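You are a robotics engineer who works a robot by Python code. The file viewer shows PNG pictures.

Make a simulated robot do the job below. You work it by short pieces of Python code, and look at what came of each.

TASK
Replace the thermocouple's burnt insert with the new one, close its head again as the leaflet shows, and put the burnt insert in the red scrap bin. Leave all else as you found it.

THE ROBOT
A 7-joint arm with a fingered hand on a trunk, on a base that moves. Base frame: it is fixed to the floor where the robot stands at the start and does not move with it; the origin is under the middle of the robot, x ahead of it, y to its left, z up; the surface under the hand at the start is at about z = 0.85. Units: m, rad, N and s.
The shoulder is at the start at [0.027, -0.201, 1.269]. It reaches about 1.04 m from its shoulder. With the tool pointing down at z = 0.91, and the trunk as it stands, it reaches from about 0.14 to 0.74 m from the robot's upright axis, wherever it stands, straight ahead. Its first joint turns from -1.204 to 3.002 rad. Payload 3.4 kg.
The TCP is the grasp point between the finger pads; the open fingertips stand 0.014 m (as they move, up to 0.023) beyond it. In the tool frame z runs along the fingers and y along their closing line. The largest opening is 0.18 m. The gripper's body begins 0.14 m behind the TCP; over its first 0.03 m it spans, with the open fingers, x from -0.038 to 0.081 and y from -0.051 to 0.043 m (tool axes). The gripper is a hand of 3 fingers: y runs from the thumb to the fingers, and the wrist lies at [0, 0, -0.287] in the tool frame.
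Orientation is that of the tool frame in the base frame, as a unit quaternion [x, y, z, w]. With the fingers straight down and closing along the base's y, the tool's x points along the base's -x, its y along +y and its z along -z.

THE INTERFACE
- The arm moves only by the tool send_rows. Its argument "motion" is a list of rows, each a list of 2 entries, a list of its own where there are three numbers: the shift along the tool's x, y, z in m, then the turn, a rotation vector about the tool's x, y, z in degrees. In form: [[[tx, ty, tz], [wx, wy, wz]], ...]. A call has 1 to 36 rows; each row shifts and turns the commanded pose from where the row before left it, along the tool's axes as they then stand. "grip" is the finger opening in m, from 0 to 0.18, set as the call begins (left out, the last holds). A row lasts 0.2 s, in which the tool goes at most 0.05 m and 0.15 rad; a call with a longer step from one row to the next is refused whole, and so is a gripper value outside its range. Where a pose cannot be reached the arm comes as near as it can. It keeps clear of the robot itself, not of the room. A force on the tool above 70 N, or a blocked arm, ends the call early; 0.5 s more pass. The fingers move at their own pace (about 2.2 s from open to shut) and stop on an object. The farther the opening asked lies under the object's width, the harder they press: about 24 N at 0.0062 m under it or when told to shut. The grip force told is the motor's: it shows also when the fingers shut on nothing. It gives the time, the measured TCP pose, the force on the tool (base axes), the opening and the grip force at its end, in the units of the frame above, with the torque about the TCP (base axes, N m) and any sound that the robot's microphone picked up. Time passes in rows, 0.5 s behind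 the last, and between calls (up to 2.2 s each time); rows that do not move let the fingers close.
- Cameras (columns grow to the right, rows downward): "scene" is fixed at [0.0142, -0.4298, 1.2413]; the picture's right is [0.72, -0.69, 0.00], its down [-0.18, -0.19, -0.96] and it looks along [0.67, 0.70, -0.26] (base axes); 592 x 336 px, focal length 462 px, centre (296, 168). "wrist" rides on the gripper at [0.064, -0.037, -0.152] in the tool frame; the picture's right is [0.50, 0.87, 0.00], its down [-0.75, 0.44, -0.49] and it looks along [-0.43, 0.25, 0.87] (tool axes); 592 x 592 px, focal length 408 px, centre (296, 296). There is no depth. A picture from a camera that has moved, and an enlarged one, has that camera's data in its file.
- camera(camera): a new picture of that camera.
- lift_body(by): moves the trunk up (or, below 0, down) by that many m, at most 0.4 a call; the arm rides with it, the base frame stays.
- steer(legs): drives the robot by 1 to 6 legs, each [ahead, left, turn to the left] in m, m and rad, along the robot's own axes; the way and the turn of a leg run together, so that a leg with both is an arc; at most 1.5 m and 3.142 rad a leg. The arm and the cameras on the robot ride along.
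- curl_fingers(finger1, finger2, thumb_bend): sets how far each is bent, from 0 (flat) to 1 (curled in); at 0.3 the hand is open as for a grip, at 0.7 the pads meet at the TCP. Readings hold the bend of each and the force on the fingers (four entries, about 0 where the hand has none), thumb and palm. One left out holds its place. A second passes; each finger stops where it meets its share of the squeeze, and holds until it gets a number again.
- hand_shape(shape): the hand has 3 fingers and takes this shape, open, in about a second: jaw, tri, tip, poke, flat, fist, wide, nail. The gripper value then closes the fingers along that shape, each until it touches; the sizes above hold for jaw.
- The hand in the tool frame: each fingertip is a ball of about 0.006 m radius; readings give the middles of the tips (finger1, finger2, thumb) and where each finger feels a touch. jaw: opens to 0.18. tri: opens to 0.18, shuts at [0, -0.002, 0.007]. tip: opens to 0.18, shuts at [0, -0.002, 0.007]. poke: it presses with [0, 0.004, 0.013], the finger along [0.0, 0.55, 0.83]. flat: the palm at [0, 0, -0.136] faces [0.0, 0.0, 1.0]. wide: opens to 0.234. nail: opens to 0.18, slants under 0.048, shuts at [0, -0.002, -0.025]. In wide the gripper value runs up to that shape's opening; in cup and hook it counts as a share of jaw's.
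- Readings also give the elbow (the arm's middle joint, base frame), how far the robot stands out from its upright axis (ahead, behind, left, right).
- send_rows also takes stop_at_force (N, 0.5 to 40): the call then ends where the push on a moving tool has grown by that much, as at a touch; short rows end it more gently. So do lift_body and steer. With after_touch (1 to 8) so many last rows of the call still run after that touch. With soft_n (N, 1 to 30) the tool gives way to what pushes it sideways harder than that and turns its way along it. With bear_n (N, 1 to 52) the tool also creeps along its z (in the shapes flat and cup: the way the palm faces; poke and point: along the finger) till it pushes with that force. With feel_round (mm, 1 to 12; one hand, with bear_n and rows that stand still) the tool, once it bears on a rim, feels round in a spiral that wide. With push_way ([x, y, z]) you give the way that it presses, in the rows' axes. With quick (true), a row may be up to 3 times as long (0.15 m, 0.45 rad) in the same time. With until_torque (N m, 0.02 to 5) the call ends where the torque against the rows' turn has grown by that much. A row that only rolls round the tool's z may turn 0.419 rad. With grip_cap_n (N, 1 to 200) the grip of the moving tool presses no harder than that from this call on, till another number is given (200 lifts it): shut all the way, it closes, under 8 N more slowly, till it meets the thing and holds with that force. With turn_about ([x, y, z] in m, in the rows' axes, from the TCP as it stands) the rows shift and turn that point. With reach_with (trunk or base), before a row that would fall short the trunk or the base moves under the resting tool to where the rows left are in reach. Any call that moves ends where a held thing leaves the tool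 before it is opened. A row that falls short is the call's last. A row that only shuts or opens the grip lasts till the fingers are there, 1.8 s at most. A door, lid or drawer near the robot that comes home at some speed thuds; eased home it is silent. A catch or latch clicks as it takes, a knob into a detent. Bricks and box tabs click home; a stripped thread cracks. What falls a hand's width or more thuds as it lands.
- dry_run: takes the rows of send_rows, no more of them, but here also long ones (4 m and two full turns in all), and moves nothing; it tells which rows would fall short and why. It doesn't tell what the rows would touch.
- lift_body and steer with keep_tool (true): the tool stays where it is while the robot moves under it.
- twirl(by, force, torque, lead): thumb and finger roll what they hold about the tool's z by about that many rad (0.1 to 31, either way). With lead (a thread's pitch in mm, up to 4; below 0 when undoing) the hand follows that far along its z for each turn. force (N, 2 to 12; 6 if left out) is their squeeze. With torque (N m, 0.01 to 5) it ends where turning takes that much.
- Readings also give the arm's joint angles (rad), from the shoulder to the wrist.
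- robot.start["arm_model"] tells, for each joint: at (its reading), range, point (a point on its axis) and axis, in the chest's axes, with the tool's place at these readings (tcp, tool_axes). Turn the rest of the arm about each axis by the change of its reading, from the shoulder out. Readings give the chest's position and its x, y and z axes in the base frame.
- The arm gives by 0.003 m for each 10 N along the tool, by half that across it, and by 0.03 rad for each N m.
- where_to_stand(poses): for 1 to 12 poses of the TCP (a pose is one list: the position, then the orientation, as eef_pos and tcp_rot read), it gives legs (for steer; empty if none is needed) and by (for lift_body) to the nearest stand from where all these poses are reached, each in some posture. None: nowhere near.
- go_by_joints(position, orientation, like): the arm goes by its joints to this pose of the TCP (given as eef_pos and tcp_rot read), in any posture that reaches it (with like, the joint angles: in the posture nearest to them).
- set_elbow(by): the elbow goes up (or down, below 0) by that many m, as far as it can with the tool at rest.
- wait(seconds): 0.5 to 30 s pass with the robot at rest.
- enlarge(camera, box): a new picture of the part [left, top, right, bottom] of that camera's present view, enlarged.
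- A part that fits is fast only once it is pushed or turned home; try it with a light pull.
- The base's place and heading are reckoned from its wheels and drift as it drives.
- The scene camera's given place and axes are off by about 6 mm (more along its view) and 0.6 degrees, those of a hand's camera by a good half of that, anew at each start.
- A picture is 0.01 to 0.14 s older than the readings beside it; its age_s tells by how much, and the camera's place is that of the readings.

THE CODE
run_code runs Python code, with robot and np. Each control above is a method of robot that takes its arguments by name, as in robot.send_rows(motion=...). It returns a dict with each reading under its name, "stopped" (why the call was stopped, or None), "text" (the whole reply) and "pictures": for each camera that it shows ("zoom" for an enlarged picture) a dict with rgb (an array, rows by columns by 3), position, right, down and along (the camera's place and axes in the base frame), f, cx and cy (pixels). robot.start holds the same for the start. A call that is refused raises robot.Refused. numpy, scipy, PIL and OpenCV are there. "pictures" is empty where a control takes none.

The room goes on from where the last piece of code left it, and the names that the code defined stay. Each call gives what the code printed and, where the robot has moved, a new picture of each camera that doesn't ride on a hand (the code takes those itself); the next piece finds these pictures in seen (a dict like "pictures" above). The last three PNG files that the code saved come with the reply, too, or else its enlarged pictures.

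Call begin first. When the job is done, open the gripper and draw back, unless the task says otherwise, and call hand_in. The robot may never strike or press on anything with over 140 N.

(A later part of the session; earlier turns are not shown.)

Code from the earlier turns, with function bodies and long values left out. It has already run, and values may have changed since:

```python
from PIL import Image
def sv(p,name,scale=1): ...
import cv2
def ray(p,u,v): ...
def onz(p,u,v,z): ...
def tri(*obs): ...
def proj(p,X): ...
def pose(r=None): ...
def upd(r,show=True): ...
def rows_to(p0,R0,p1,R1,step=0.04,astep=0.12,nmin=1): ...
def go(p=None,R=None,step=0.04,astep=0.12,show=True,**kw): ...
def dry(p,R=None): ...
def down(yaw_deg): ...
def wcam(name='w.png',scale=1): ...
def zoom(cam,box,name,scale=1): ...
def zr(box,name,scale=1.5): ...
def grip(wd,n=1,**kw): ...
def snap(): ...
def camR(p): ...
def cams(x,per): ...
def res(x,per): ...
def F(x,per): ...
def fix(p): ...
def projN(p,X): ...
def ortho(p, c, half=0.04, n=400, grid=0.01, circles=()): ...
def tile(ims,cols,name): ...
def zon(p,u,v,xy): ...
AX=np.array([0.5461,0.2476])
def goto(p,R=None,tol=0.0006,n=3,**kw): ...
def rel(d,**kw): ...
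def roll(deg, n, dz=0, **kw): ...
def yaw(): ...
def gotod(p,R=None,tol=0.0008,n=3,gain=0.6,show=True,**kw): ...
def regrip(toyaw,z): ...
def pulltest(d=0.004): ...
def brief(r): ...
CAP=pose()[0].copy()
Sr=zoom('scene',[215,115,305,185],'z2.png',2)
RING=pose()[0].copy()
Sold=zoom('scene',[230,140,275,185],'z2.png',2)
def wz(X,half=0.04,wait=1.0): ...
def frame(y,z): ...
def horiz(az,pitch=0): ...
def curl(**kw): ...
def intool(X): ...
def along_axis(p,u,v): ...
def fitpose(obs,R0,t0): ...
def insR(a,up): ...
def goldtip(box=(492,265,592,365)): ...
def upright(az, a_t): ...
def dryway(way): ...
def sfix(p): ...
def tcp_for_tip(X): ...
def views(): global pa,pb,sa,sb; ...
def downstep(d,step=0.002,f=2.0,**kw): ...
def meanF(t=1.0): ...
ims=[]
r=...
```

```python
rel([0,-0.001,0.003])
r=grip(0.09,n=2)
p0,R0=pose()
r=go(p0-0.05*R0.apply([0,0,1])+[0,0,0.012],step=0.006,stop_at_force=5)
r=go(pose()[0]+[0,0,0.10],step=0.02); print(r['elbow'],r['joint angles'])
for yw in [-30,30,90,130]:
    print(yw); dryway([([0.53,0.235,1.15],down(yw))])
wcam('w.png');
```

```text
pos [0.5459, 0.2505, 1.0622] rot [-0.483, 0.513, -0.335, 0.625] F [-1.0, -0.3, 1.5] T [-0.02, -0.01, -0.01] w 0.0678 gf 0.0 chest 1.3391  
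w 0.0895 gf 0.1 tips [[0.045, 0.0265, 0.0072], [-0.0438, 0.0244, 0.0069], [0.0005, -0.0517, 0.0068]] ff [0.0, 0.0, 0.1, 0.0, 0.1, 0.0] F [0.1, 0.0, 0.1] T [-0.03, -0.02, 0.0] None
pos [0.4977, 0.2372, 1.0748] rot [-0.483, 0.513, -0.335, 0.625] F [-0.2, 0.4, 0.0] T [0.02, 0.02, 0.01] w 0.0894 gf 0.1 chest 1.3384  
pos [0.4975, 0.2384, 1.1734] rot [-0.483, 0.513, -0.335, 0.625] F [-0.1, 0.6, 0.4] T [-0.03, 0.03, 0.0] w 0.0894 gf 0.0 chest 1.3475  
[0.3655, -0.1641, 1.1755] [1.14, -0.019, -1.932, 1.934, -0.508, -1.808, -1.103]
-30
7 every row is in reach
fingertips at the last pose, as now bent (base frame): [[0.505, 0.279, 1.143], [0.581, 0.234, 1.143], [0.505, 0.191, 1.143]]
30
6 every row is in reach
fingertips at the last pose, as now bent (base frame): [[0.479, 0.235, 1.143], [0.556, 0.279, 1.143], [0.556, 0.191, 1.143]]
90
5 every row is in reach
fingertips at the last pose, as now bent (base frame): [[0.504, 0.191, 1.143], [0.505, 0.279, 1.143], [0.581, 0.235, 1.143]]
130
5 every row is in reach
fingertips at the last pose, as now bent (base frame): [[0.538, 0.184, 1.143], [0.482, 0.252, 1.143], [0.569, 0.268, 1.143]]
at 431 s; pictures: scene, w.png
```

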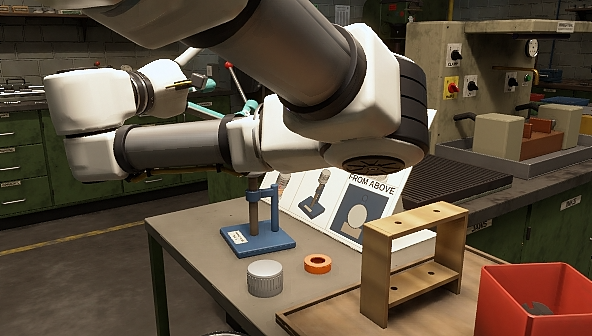

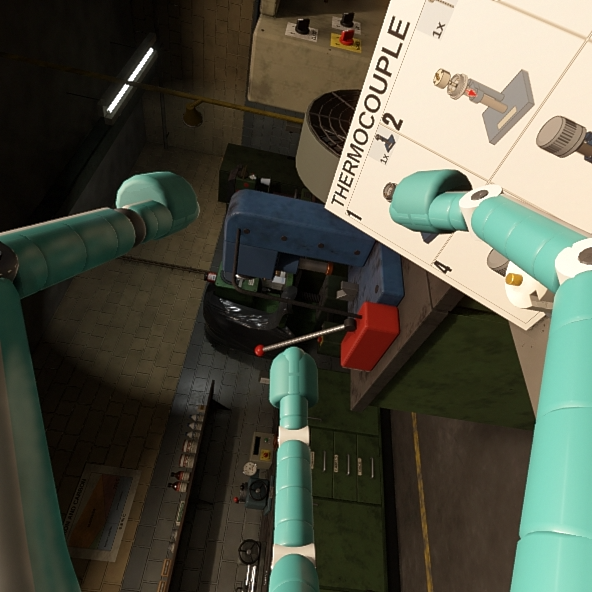

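```python
r=go([0.53,0.235,1.16],down(70),step=0.02,astep=0.1); print(r['elbow'],r['joint angles'])
r=gotod([*AX,1.09],down(10),astep=0.14); print(r['elbow'],r['joint angles'])
new=[]
for yw in [10,-80]:
    if abs(yw-yaw())>1: roll(yw-yaw(),max(1,int(abs(yw-yaw())/20)+1))
    new.append(wz([*AX,1.04],0.035))
tile([ortho(p,[*AX,1.0455],0.03,600,circles=[0.0194]) for p in new],2,'a.png')
zoom('scene',[230,130,275,175],'z2.png',2);
```

```text
pos [0.529, 0.2363, 1.1601] rot [-0.573, 0.82, 0.001, -0.001] F [-0.2, 0.4, 0.4] T [-0.01, -0.01, 0.05] w 0.0894 gf 0.0 chest 1.3553  
[0.3901, -0.0881, 1.3378] [1.499, -0.22, -1.215, 1.281, 1.384, -1.904, -1.337]
pos [0.5465, 0.2487, 1.0887] rot [-0.086, 0.996, 0.001, 0.0] F [-0.5, -0.4, -0.7] T [0.02, -0.02, 0.02] w 0.0894 gf 0.1 chest 1.3537  
[0.3887, -0.0844, 1.3408] [1.527, -0.218, -1.44, 1.208, 1.473, -1.682, -0.325]
yaw -80.0 pos [0.5444, 0.2469, 1.0906] rot [0.643, 0.766, 0.0, -0.001] F [0.1, -0.3, -0.5] T [0.01, 0.0, 0.0] w 0.0894 gf 0.0 chest 1.3592
at 442 s; pictures: scene, a.png, z2.png
```

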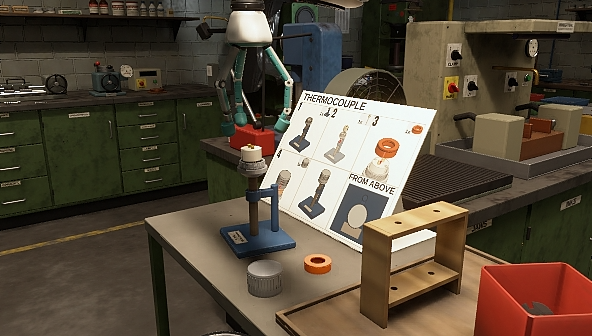

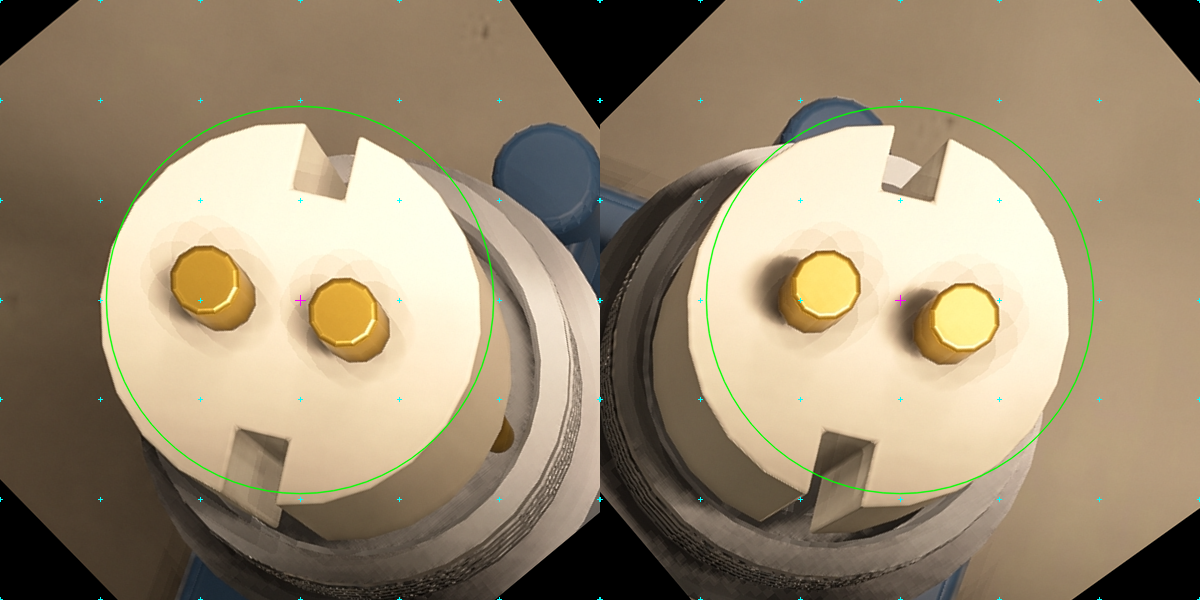

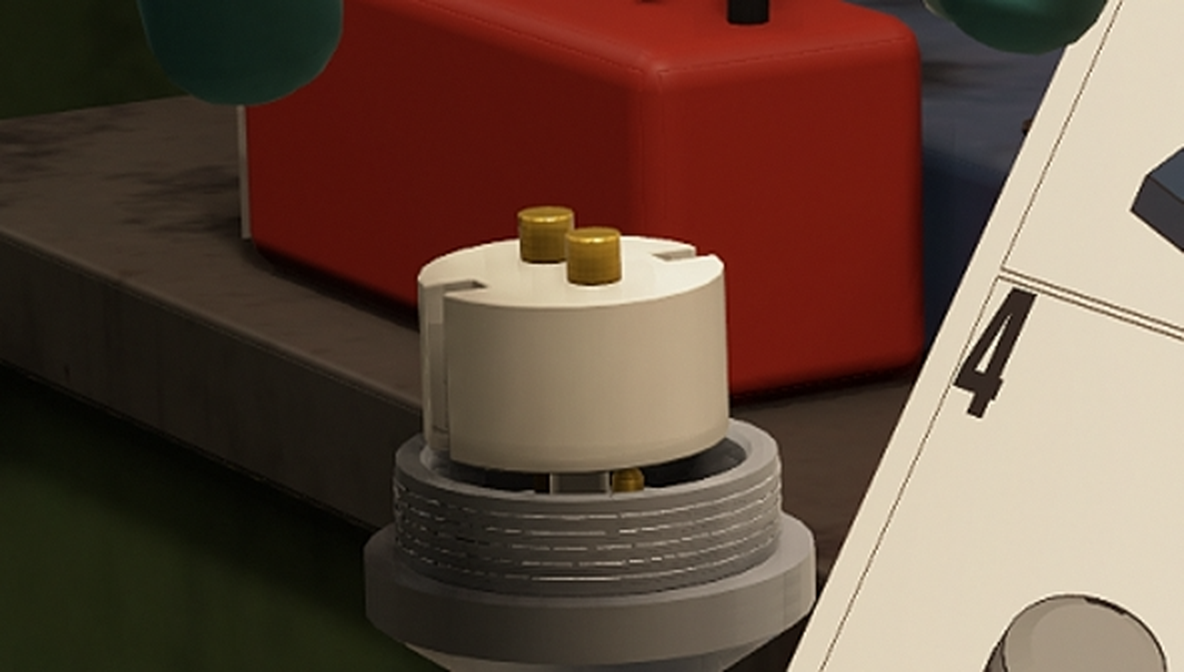

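```python
roll(-13.3-yaw(),4)
C0=AX+[-0.001,0.0012]
r=gotod([*C0,1.065],down(-13.3),grip=0.058)
r=gotod([*C0,1.0485],down(-13.3),step=0.004,stop_at_force=4)
r=grip(0.0,n=3,grip_cap_n=10); print(r.get('touch')); brief(r)
r=rel([0,0,0.004])
Fm=meanF()
roll(83.3,10)
Fm=meanF()
pn=wz([*AX,1.045],0.04,wait=0)
tile([ortho(pn,[*AX,pose()[0][2]-0.003],0.03,700,circles=[0.0194])],1,'a.png')
zoom('scene',[230,130,275,175],'z2.png',2);
```

```text
yaw -13.4 pos [0.5462, 0.2485, 1.0898] rot [0.117, 0.993, 0.0, -0.002] F [0.9, 0.0, 1.0] T [0.02, 0.0, 0.04] w 0.0894 gf 0.0 chest 1.3594  
pos [0.5443, 0.2471, 1.0637] rot [0.112, 0.994, 0.001, 0.001] F [0.1, -0.7, 0.3] T [-0.01, -0.01, -0.01] w 0.0581 gf 0.0 chest 1.3594  
pos [0.5446, 0.2485, 1.0488] rot [0.116, 0.993, 0.0, 0.002] F [-0.3, 0.9, -0.4] T [-0.01, 0.01, 0.03] w 0.0581 gf 0.2 chest 1.3594  
w 0.035 gf 9.9 tips [[0.0204, 0.0131, 0.0066], [-0.0209, 0.0126, 0.007], [0.0002, -0.0216, 0.0054]] ff [9.5, 9.6, 0.0, 0.0, 9.8, 0.0] F [-0.9, -0.3, 0.6] T [0.02, 0.02, 0.0] None
[[0.0161, 0.0105, 0.0065], [-0.0179, 0.01, 0.0078], [-0.0004, -0.0179, 0.0055]]
pos [0.5465, 0.2476, 1.0467] rot [0.116, 0.993, 0.001, 0.002] F [-0.9, -0.3, 0.6] T [0.02, 0.02, 0.0] w 0.035 gf 9.9 chest 1.3594  
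pos [0.5453, 0.2491, 1.0523] rot [0.115, 0.993, 0.001, 0.002] F [-0.4, -0.7, -1.1] T [-0.01, 0.0, 0.02] w 0.0348 gf 9.4 chest 1.3594  
meanF [0.11, -0.27, -0.89] [0.02, -0.01, -0.02] [0.5455, 0.249, 1.0522]
yaw 69.8 pos [0.5462, 0.2468, 1.0535] rot [-0.572, 0.82, 0.001, -0.003] F [0.1, -0.5, -1.0] T [-0.01, -0.04, -0.01] w 0.0348 gf 9.8 chest 1.3552  
meanF [0.31, 0.0, -0.71] [-0.02, -0.02, 0.0] [0.5462, 0.2467, 1.0534]
at 456 s; pictures: scene, a.png, z2.png
```

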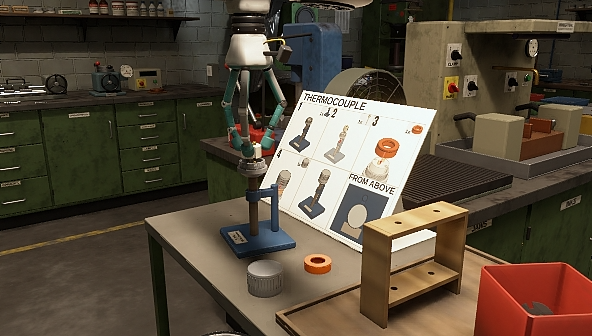

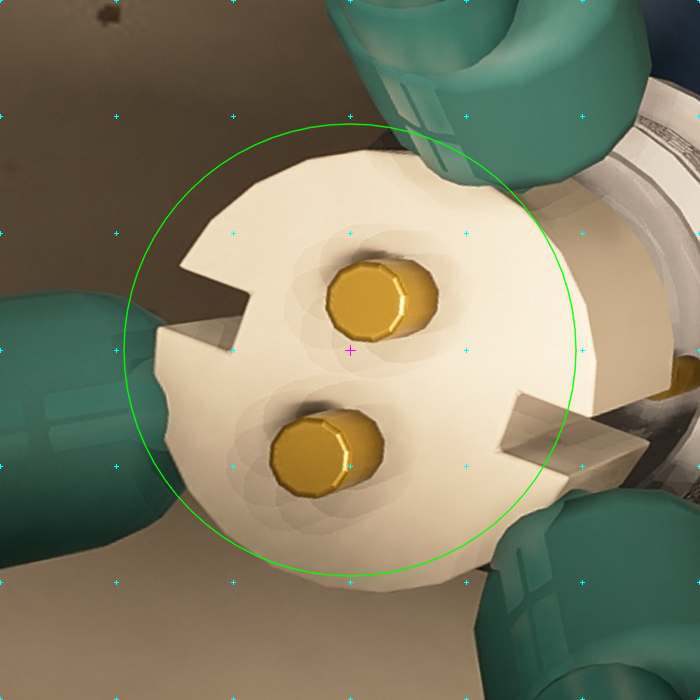

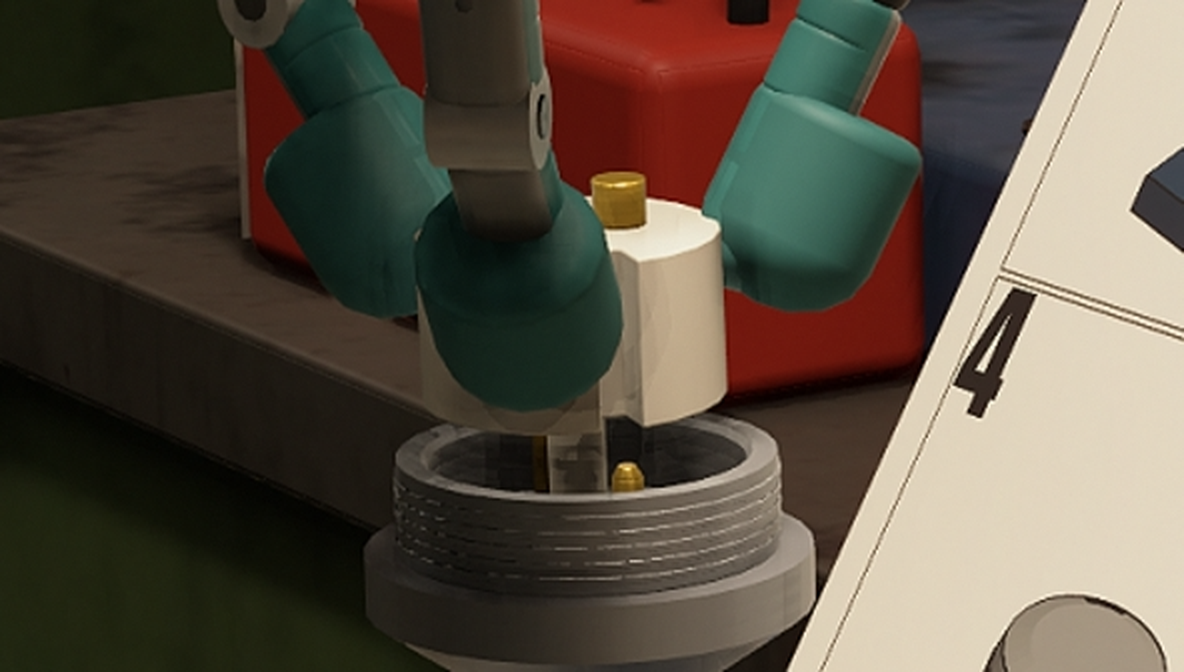

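```python
r=rel([0.0015,0,0])
zoom('scene',[230,130,275,175],'z1.png',1);
tip_t=np.array([0,0,0.0])
r=downstep(0.022,step=0.001,f=3); Fm=meanF()
zoom('scene',[230,130,275,175],'z2.png',2);
```

```text
pos [0.5469, 0.2475, 1.0509] rot [-0.572, 0.82, 0.001, -0.003] F [-0.2, -0.5, -0.2] T [-0.03, 0.04, 0.01] w 0.0348 gf 9.9 chest 1.3552  
pos [0.5474, 0.2476, 1.0354] rot [-0.572, 0.82, 0.001, -0.003] F [1.2, -0.9, 0.0] T [-0.05, -0.04, 0.03] w 0.0348 gf 9.4 chest 1.3552 STOP stopped in row 20: the force on the tool changed by as much as was ask 
   tip est [0.5474 0.2476 1.0354] [9.5, 9.4, 0.1, 0.0, 10.0, 0.0]
meanF [0.92, -1.39, 0.35] [-0.01, 0.01, 0.02] [0.5475, 0.2477, 1.0354]
at 462 s; pictures: scene, z1.png, z2.png
```

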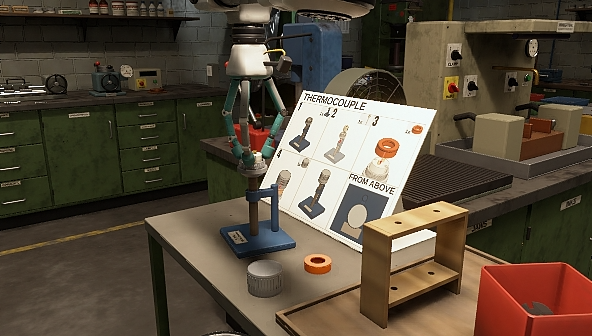

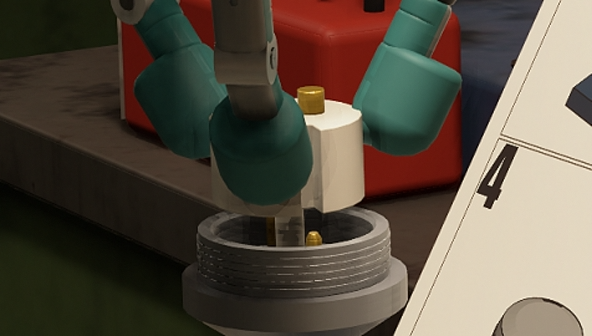

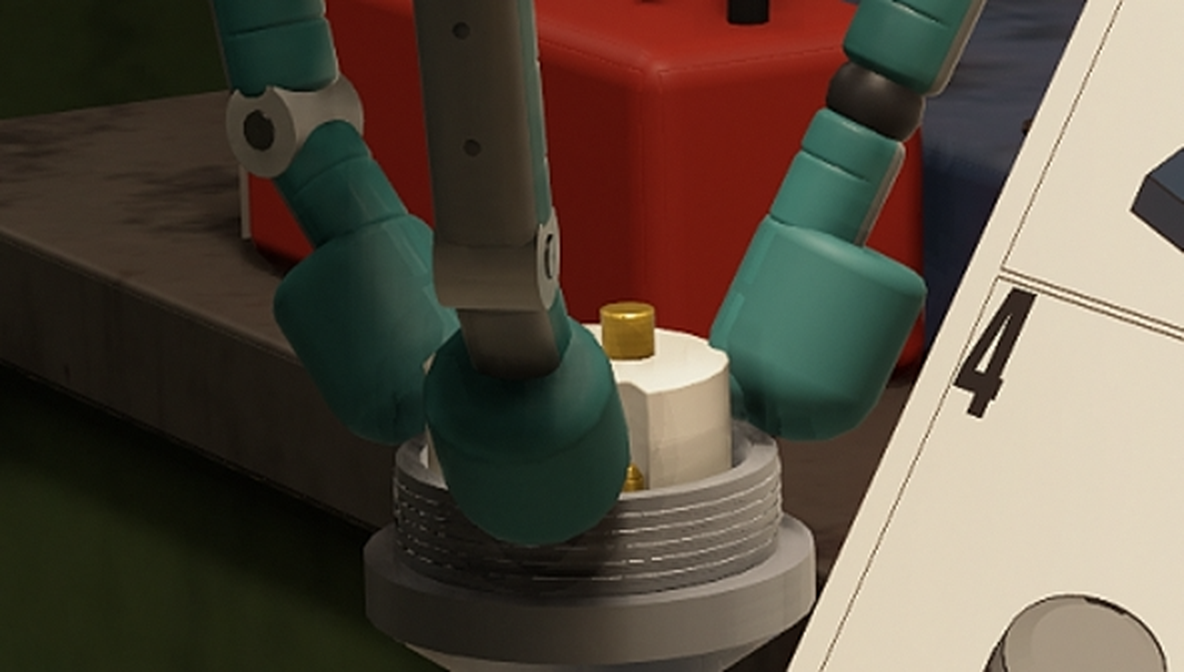

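```python
r=downstep(0.003,step=0.0005,f=5)
r=grip(0.058,n=2); print([l for l in r['text'].split('\n') if 'heard' in l])
r=go(pose()[0]+[0,0,0.045],step=0.01)
pn=wz([*AX,1.032],0.035)
Snew=robot.enlarge(camera='scene',box=[230,140,275,185])['pictures']['zoom']
Image.fromarray(np.hstack([Sold['rgb'][:,150:450],Snew['rgb'][:,150:450]])).resize((1200,672),Image.LANCZOS).save('z2.png')
tile([ortho(pn,[*AX,1.032],0.03,600,circles=[0.0194])],1,'a.png')
```

```text
pos [0.5477, 0.2474, 1.0349] rot [-0.572, 0.82, 0.001, -0.003] F [0.2, 0.6, 5.1] T [0.01, 0.06, 0.0] w 0.0348 gf 10.2 chest 1.3566  
   tip est [0.5477 0.2474 1.0349] [10.1, 10.1, 0.0, 0.0, 9.5, 0.0]
w 0.0576 gf 0.0 tips [[0.0303, 0.017, 0.0084], [-0.0309, 0.0169, 0.0067], [0.0005, -0.0351, 0.0073]] ff [0.0, 0.1, 0.1, 0.0, 0.0, 0.0] F [0.0, 0.3, 0.3] T [-0.02, 0.0, 0.0] None
[]
pos [0.5466, 0.25, 1.0779] rot [-0.572, 0.821, 0.0, -0.002] F [-0.2, -0.2, -0.1] T [-0.03, 0.01, -0.04] w 0.0576 gf 0.1 chest 1.3656
at 469 s; pictures: scene, z2.png, a.png
```

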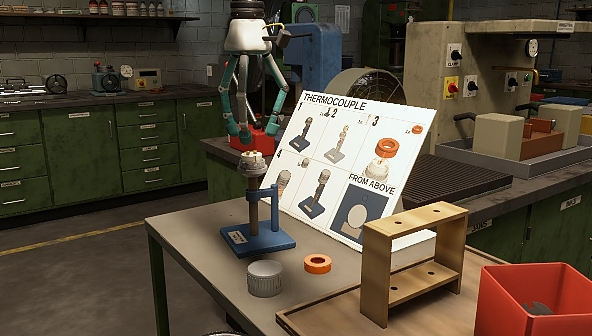

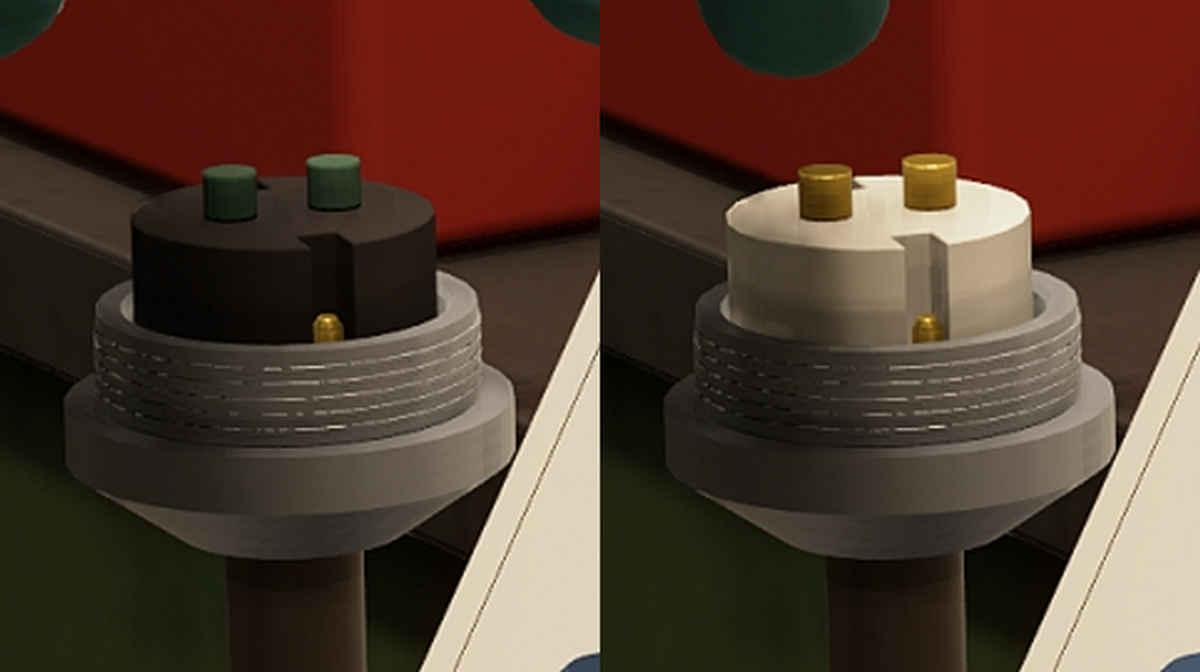

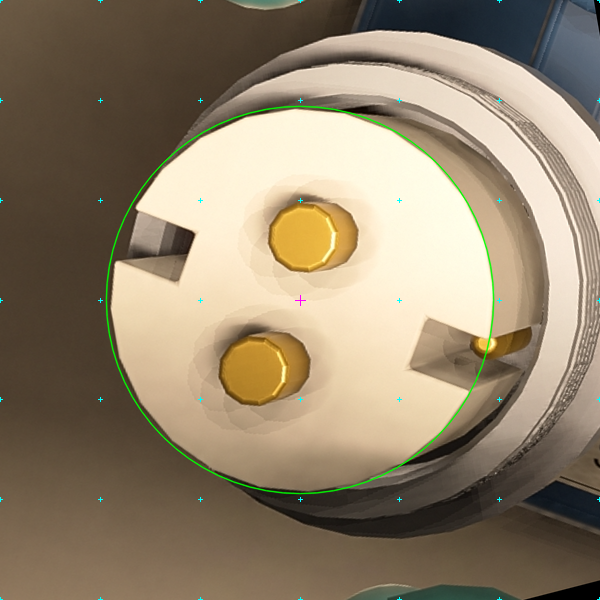

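```python
r=go([0.55,0.16,1.10],down(0),astep=0.14,grip=0.07)
r=go([RING[0],RING[1],1.08],down(0))
r=gotod([RING[0],RING[1],0.92],down(0),step=0.025); print(r['elbow'])
pr=wz([RING[0],RING[1],0.865],0.04)
tile([ortho(pr,[RING[0],RING[1],0.865],0.035,700,circles=[0.0235,0.013])],1,'a.png')
```

```text
pos [0.5498, 0.158, 1.0988] rot [-0.001, 1.0, 0.003, 0.005] F [0.4, -0.5, -0.2] T [-0.02, 0.01, 0.01] w 0.0694 gf 0.0 chest 1.3605  
pos [0.5549, 0.0774, 1.0812] rot [-0.002, 1.0, -0.002, -0.001] F [0.8, -0.1, -0.4] T [-0.03, 0.01, 0.03] w 0.0693 gf 0.0 chest 1.3617  
pos [0.5581, 0.0852, 0.9205] rot [-0.001, 1.0, -0.003, 0.0] F [0.2, 0.2, 0.2] T [0.0, 0.02, 0.0] w 0.0693 gf 0.1 chest 1.3606  
[0.3858, -0.2389, 1.2438]
at 478 s; pictures: scene, a.png
```

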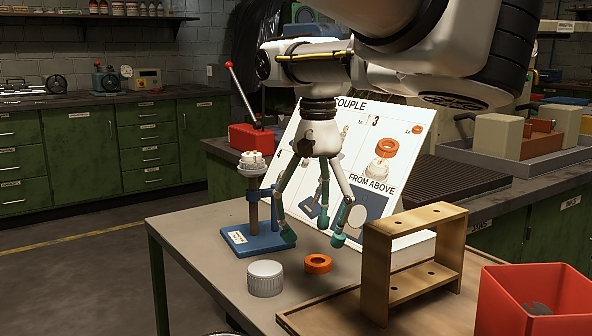

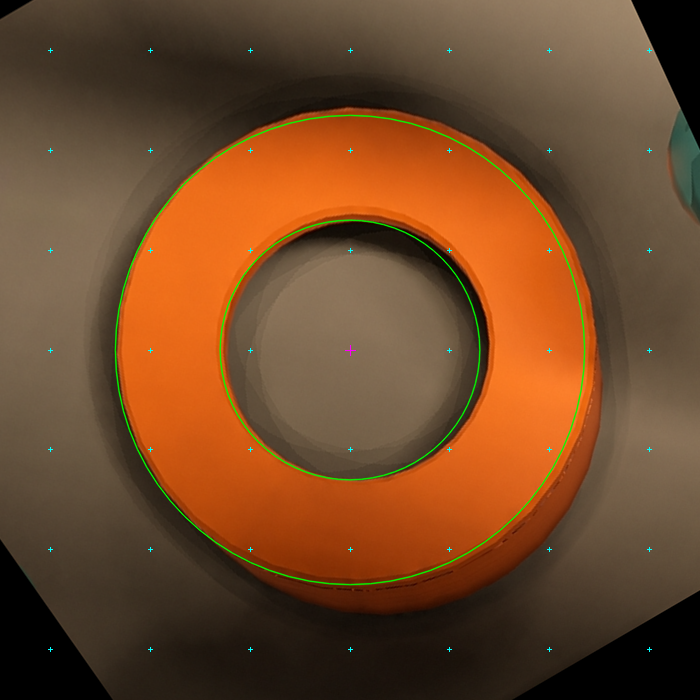

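```python
RC=np.array([RING[0]+0.0003,RING[1]-0.0006])
r=gotod([*RC,0.878],down(0),step=0.01)
r=gotod([*RC,0.866],down(0),step=0.002,stop_at_force=3)
r=grip(0.0,n=3,grip_cap_n=14); print(r.get('touch')); brief(r); zg=pose()[0][2]
r=go(pose()[0]+[0,0,0.03],step=0.006)
r=go([0.55,0.09,1.10],down(0),step=0.025)
r=gotod([*AX,1.075],down(0),step=0.025)
r=gotod([*AX,1.058],down(0),step=0.005)
pr=wz([*AX,1.05],0.04)
tile([ortho(pr,[*AX,pose()[0][2]-zg+0.865],0.035,700,circles=[0.024,0.013])],1,'a.png')
zoom('scene',[230,130,275,175],'z2.png',2);
```

```text
pos [0.5577, 0.083, 0.8779] rot [0.0, 1.0, -0.001, -0.001] F [0.1, 0.4, 1.1] T [-0.04, 0.02, 0.0] w 0.0693 gf 0.1 chest 1.3636  
pos [0.5574, 0.0825, 0.8656] rot [-0.001, 1.0, 0.001, -0.003] F [-0.5, 0.0, 0.0] T [0.01, 0.01, 0.02] w 0.0693 gf 0.1 chest 1.3636  
w 0.0459 gf 13.9 tips [[0.0231, 0.0142, 0.0069], [-0.0237, 0.0151, 0.0075], [0.0001, -0.0269, 0.0063]] ff [12.7, 13.1, 0.0, 0.0, 13.3, 0.1] F [0.1, -0.7, 0.5] T [0.03, 0.01, 0.05] None
[[0.0197, 0.0115, 0.0065], [-0.0209, 0.0128, 0.007], [0.0003, -0.0233, 0.0059]]
pos [0.5575, 0.0828, 0.8664] rot [0.0, 1.0, -0.002, 0.0] F [0.1, -0.7, 0.5] T [0.03, 0.01, 0.05] w 0.0459 gf 13.9 chest 1.3636  
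pos [0.5567, 0.0831, 0.8969] rot [0.001, 1.0, -0.002, 0.001] F [0.2, -0.5, 0.6] T [0.01, -0.03, -0.02] w 0.0459 gf 14.0 chest 1.3636  
pos [0.5522, 0.0903, 1.0977] rot [0.001, 1.0, 0.002, -0.003] F [0.7, -0.3, 0.6] T [-0.01, 0.01, 0.01] w 0.0459 gf 14.2 chest 1.3605  
pos [0.5461, 0.2472, 1.0754] rot [0.0, 1.0, -0.001, 0.0] F [0.3, 0.4, -0.6] T [-0.01, 0.02, 0.03] w 0.0458 gf 14.2 chest 1.3635  
pos [0.5462, 0.2481, 1.0585] rot [0.0, 1.0, -0.001, 0.0] F [0.1, -0.4, -0.2] T [0.02, -0.04, -0.02] w 0.0458 gf 14.4 chest 1.3635
at 496 s; pictures: scene, a.png, z2.png
```

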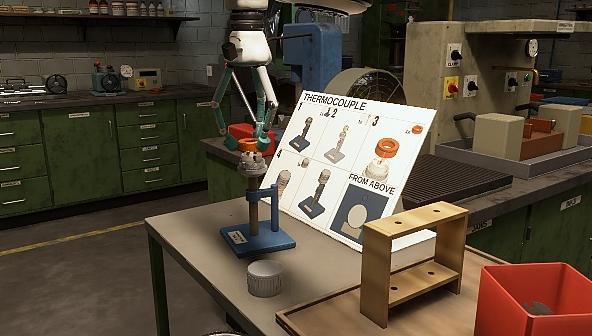

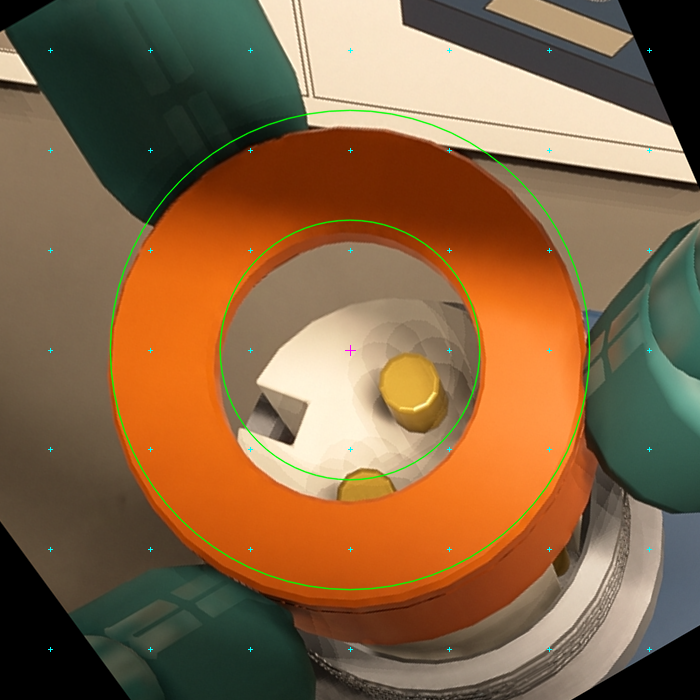

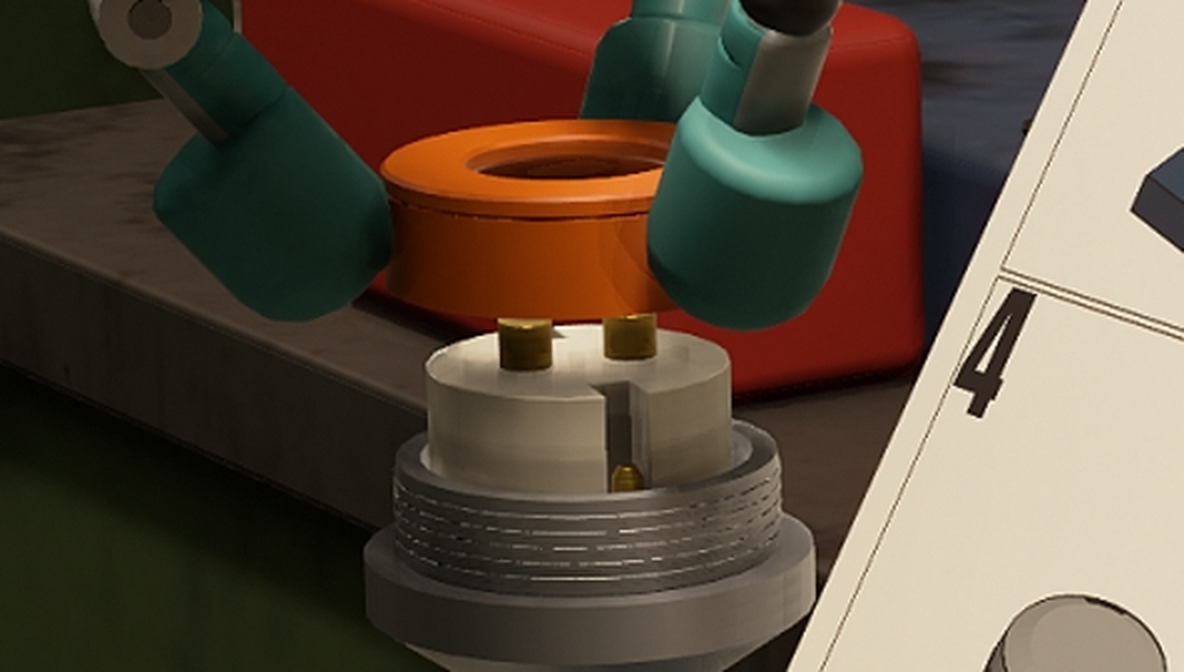

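```python
r=rel([0.0013,0,-0.004])
zoom('scene',[230,130,275,175],'z1.png',1);
r=downstep(0.022,step=0.001,f=3); Fm=meanF()
zoom('scene',[230,130,275,175],'z2.png',2);
```

```text
pos [0.5463, 0.2478, 1.0548] rot [0.0, 1.0, -0.001, 0.0] F [0.5, 0.0, 0.4] T [0.04, 0.0, -0.01] w 0.0458 gf 14.0 chest 1.3635  
pos [0.5483, 0.2486, 1.0463] rot [0.0, 1.0, -0.001, 0.0] F [0.6, 0.2, 0.7] T [-0.03, 0.03, 0.0] w 0.0458 gf 13.6 chest 1.3599 STOP stopped in row 12: the force on the tool changed by as much as was ask 
   tip est [0.5483 0.2486 1.0463] [13.7, 14.3, 0.1, 0.1, 12.1, 0.0]
meanF [0.17, 0.39, 1.69] [-0.03, 0.01, -0.04] [0.5484, 0.2487, 1.0463]
at 501 s; pictures: scene, z1.png, z2.png
```

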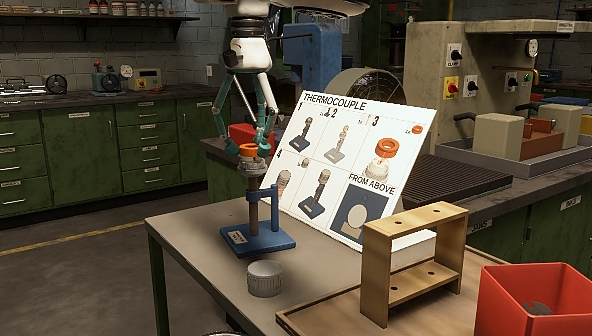

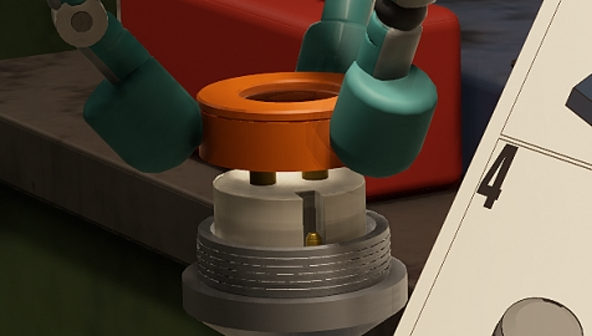

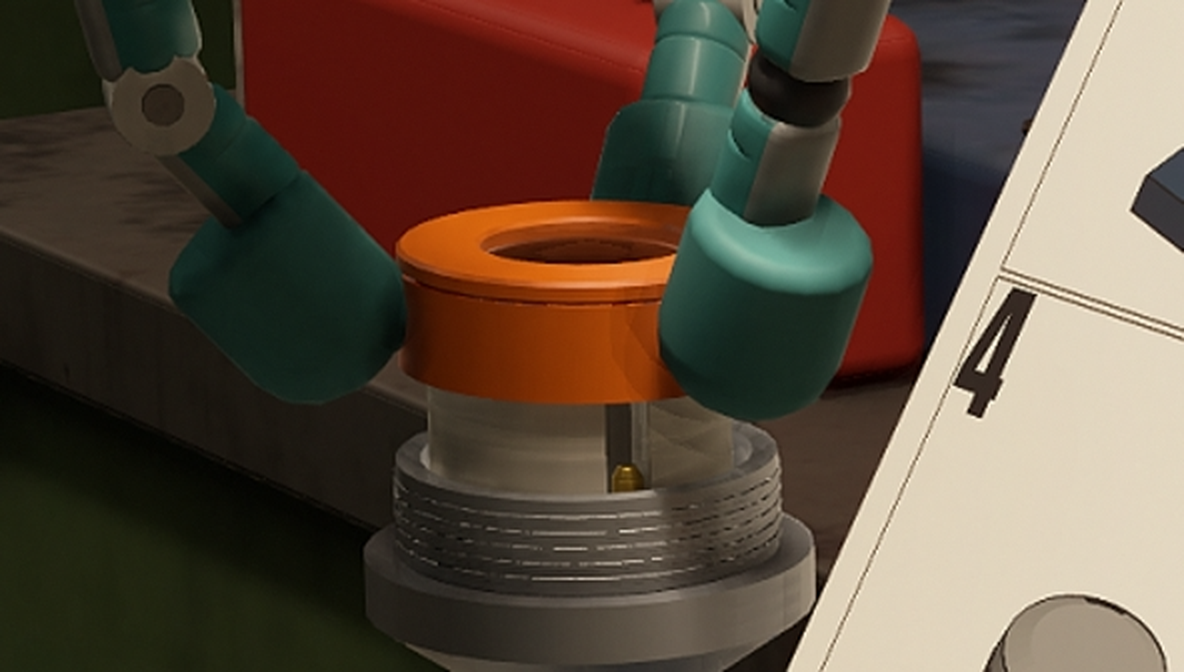

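```python
pr=wz([*AX,1.04],0.04,wait=0)
tile([ortho(pr,[*AX,1.047],0.03,600,circles=[0.024,0.013]),ortho(pr,[*AX,1.038],0.03,600,circles=[0.0105]),ortho(pn,[*AX,1.038],0.03,600,circles=[0.0105])],3,'a.png')
```

```text
at 501 s; pictures: a.png
```

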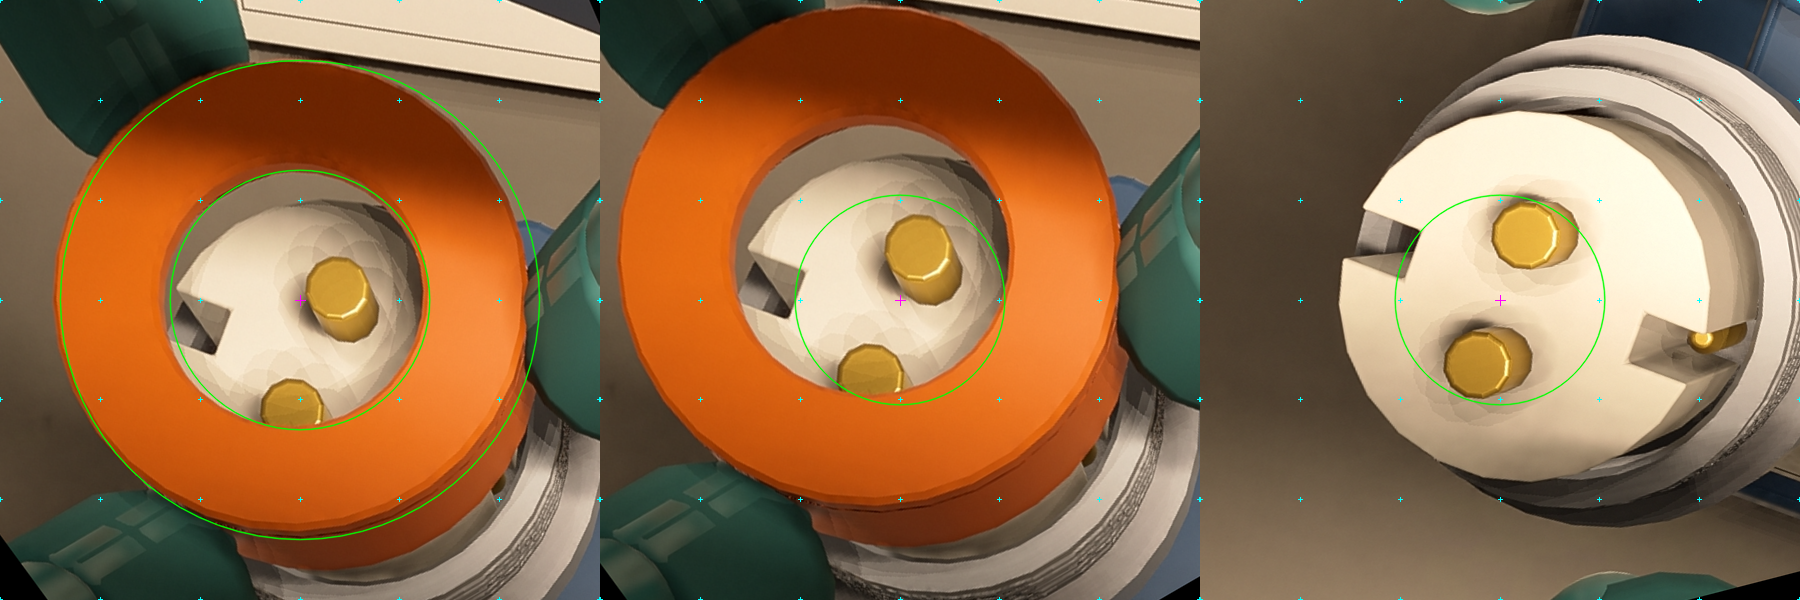

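```python
r=rel([-0.0016,-0.0002,0.0015])
r=downstep(0.014,step=0.001,f=4); Fm=meanF()
zoom('scene',[230,130,275,175],'z2.png',2);
```

```text
pos [0.5461, 0.2508, 1.0473] rot [0.0, 1.0, -0.001, 0.0] F [-0.9, 0.3, -0.4] T [0.02, -0.01, 0.0] w 0.0456 gf 13.8 chest 1.3599  
pos [0.5469, 0.2482, 1.035] rot [0.0, 1.0, -0.001, 0.0] F [-0.2, -0.1, 1.5] T [-0.02, 0.01, 0.02] w 0.0455 gf 14.3 chest 1.3599  
   tip est [0.5469 0.2482 1.035 ] [13.1, 13.5, 0.0, 0.0, 12.4, 0.0]
meanF [-0.09, -0.2, 2.16] [-0.01, 0.01, -0.02] [0.547, 0.2482, 1.0349]
at 506 s; pictures: scene, z2.png
```

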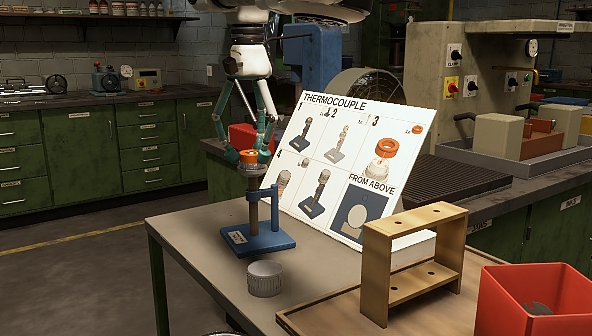

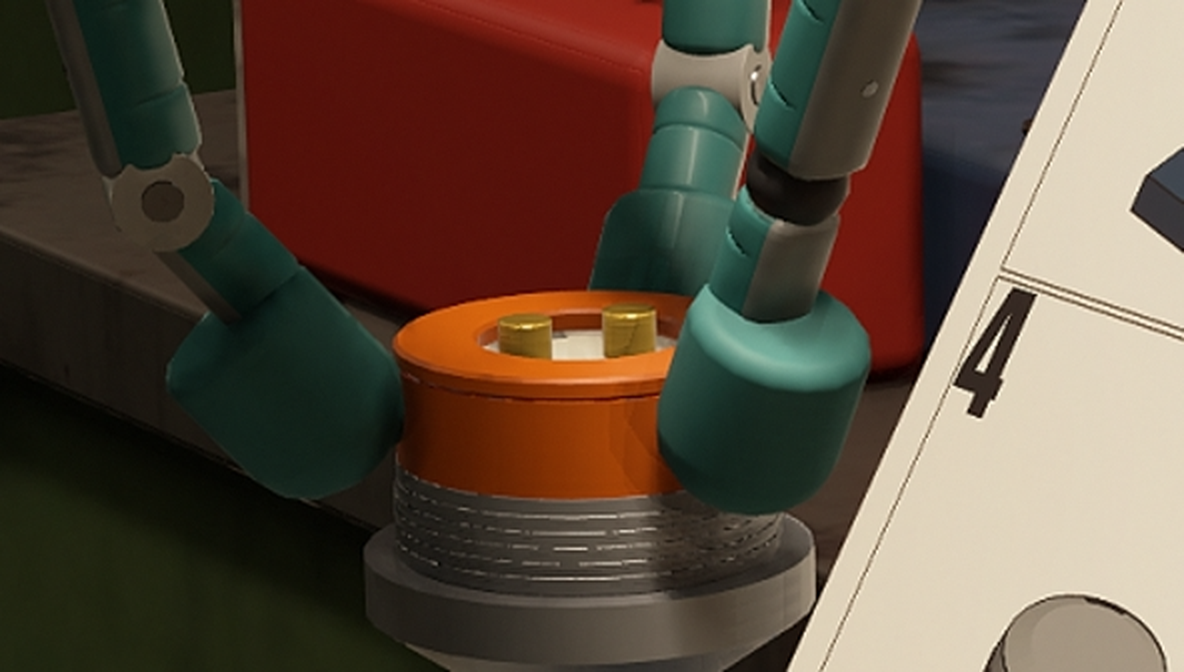

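```python
def heard(r): return [l for l in r['text'].split('\n') if 'heard' in l]
r=grip(0.0,n=2,grip_cap_n=20)
for i in range(6):
    r=upd(robot.send_rows(motion=[[[0,0,0.001],[0,0,0]],[[0,0,0],[0,0,0]],[[0,0,0],[0,0,0]]]))
    if heard(r) or r['ft_force'][2]>14: break
print(r['text'])
zoom('scene',[230,130,275,175],'z2.png',2);
```

```text
w 0.0456 gf 20.1 tips [[0.0221, 0.0144, 0.0075], [-0.0239, 0.0135, 0.0067], [0.0001, -0.0274, 0.0056]] ff [18.5, 19.9, 0.0, 0.0, 18.9, 0.0] F [0.1, -1.0, 2.4] T [0.03, 0.01, 0.03] None
pos [0.547, 0.2484, 1.0346] rot [0.0, 1.0, -0.001, 0.0] F [0.8, -0.8, 2.3] T [0.01, 0.0, 0.0] w 0.0459 gf 20.1 chest 1.3599  
pos [0.5459, 0.2477, 1.0344] rot [0.0, 1.0, -0.001, 0.0] F [0.0, -4.3, 5.2] T [0.0, 0.02, 0.04] w 0.0459 gf 19.8 chest 1.3604  ['heard: snap']
clock: 508.4
eef_pos: [0.5459, 0.2477, 1.0344]
tcp_rot: [0.0, 1.0, -0.001, 0.0]
ft_force: [0.0, -4.3, 5.2]
mean force: [-1.05, -2.32, 3.94]
ft_torque: [0.0, 0.02, 0.04]
gripper_width: 0.0459
grip_force: 19.8
shape: jaw
bend: [0.61, 0.61, 0.59]
finger forces: [18.1, 19.4, 0.0, 0.0, 20.2, 0.0]
fingertips: [[0.0234, 0.0138, 0.0076], [-0.0239, 0.0138, 0.0063], [0.0004, -0.0277, 0.006]]
touch: [[0.0199, 0.012, 0.0065], [-0.0219, 0.0135, 0.006], [0.0003, -0.0236, 0.006]]
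joint angles: [1.44, -0.227, -1.504, 1.187, 1.407, -1.613, -0.166]
elbow: [0.386, -0.0825, 1.3122]
joints allow a turn about the tool's z of: [3.316, -2.793]
trunk travel left (down, up): [-0.466, 0.076]
robot x, y, heading: [-0.0001, -0.0004, 0.002]
stands out: [0.614, 0.256, 0.298, 0.274]
chest position: [0.0044, -0.0008, 1.3604]
chest axes: [[1.0, -0.0001, -0.0057], [0.0001, 1.0, 0.0015], [0.0057, -0.0015, 1.0]]
heard: snap
at 508 s; pictures: scene, z2.png
```

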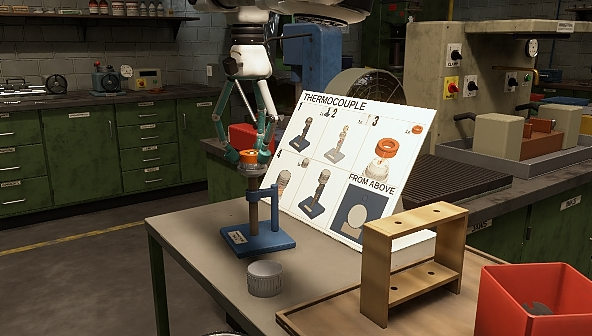

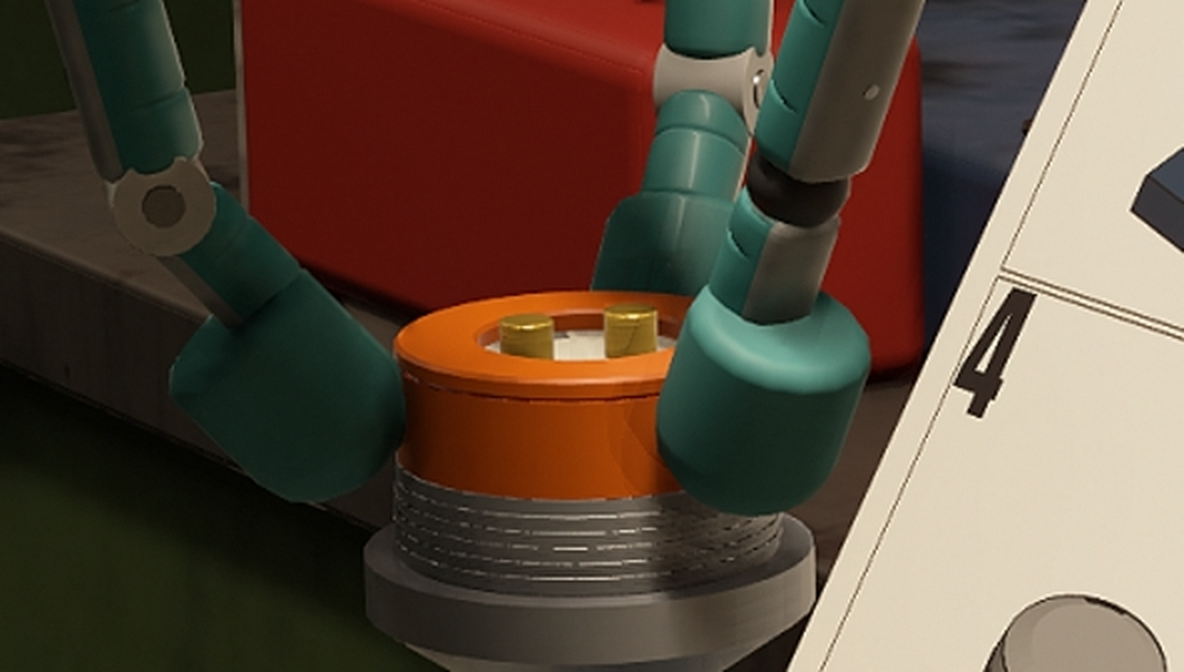

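```python
r=grip(0.07,n=2); print(heard(r))
r=go(pose()[0]+[0,0,0.055],step=0.012)
Sr2=robot.enlarge(camera='scene',box=[215,115,305,185])['pictures']['zoom']
Image.fromarray(np.hstack([Sr['rgb'][130:320,170:350],Sr2['rgb'][130:320,170:350]])).resize((1260,665),Image.LANCZOS).save('z2.png')
pr=wz([*AX,1.035]); o1=ortho(pr,[*AX,1.036],0.035,600,circles=[0.024])
r=go([0.50,0.17,1.10],down(0),grip=0.085)
r=go([CAP[0],CAP[1],1.08],down(0))
r=gotod([CAP[0],CAP[1],0.94],down(0),step=0.025); print(r['elbow'])
pc=wz([CAP[0],CAP[1],0.886],0.045)
tile([o1,ortho(pc,[CAP[0],CAP[1],0.8865],0.035,600,circles=[0.0275])],2,'a.png')
```

```text
w 0.0698 gf 0.1 tips [[0.0354, 0.0199, 0.0067], [-0.0346, 0.0204, 0.0058], [-0.0002, -0.0411, 0.006]] ff [0.0, 0.0, 0.0, 0.1, 0.0, 0.1] F [-0.1, 0.1, -0.7] T [-0.03, 0.01, 0.0] None
[]
pos [0.5442, 0.2481, 1.0881] rot [0.0, 1.0, -0.001, 0.001] F [1.5, -0.6, 0.6] T [0.03, 0.02, 0.04] w 0.0698 gf 0.0 chest 1.3595  
pos [0.5006, 0.1656, 1.1003] rot [-0.001, 1.0, 0.003, 0.0] F [0.0, 0.2, 0.4] T [-0.03, 0.02, 0.0] w 0.0842 gf 0.1 chest 1.354  
pos [0.447, 0.0997, 1.0792] rot [0.0, 1.0, -0.002, 0.002] F [0.5, 0.5, -0.2] T [-0.01, 0.02, -0.05] w 0.0842 gf 0.1 chest 1.3586  
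pos [0.4475, 0.0939, 0.941] rot [0.0, 1.0, -0.001, 0.0] F [0.0, 0.2, -0.1] T [0.02, 0.01, -0.01] w 0.0842 gf 0.0 chest 1.359  
[0.3818, -0.268, 1.2395]
at 521 s; pictures: scene, z2.png, a.png
```

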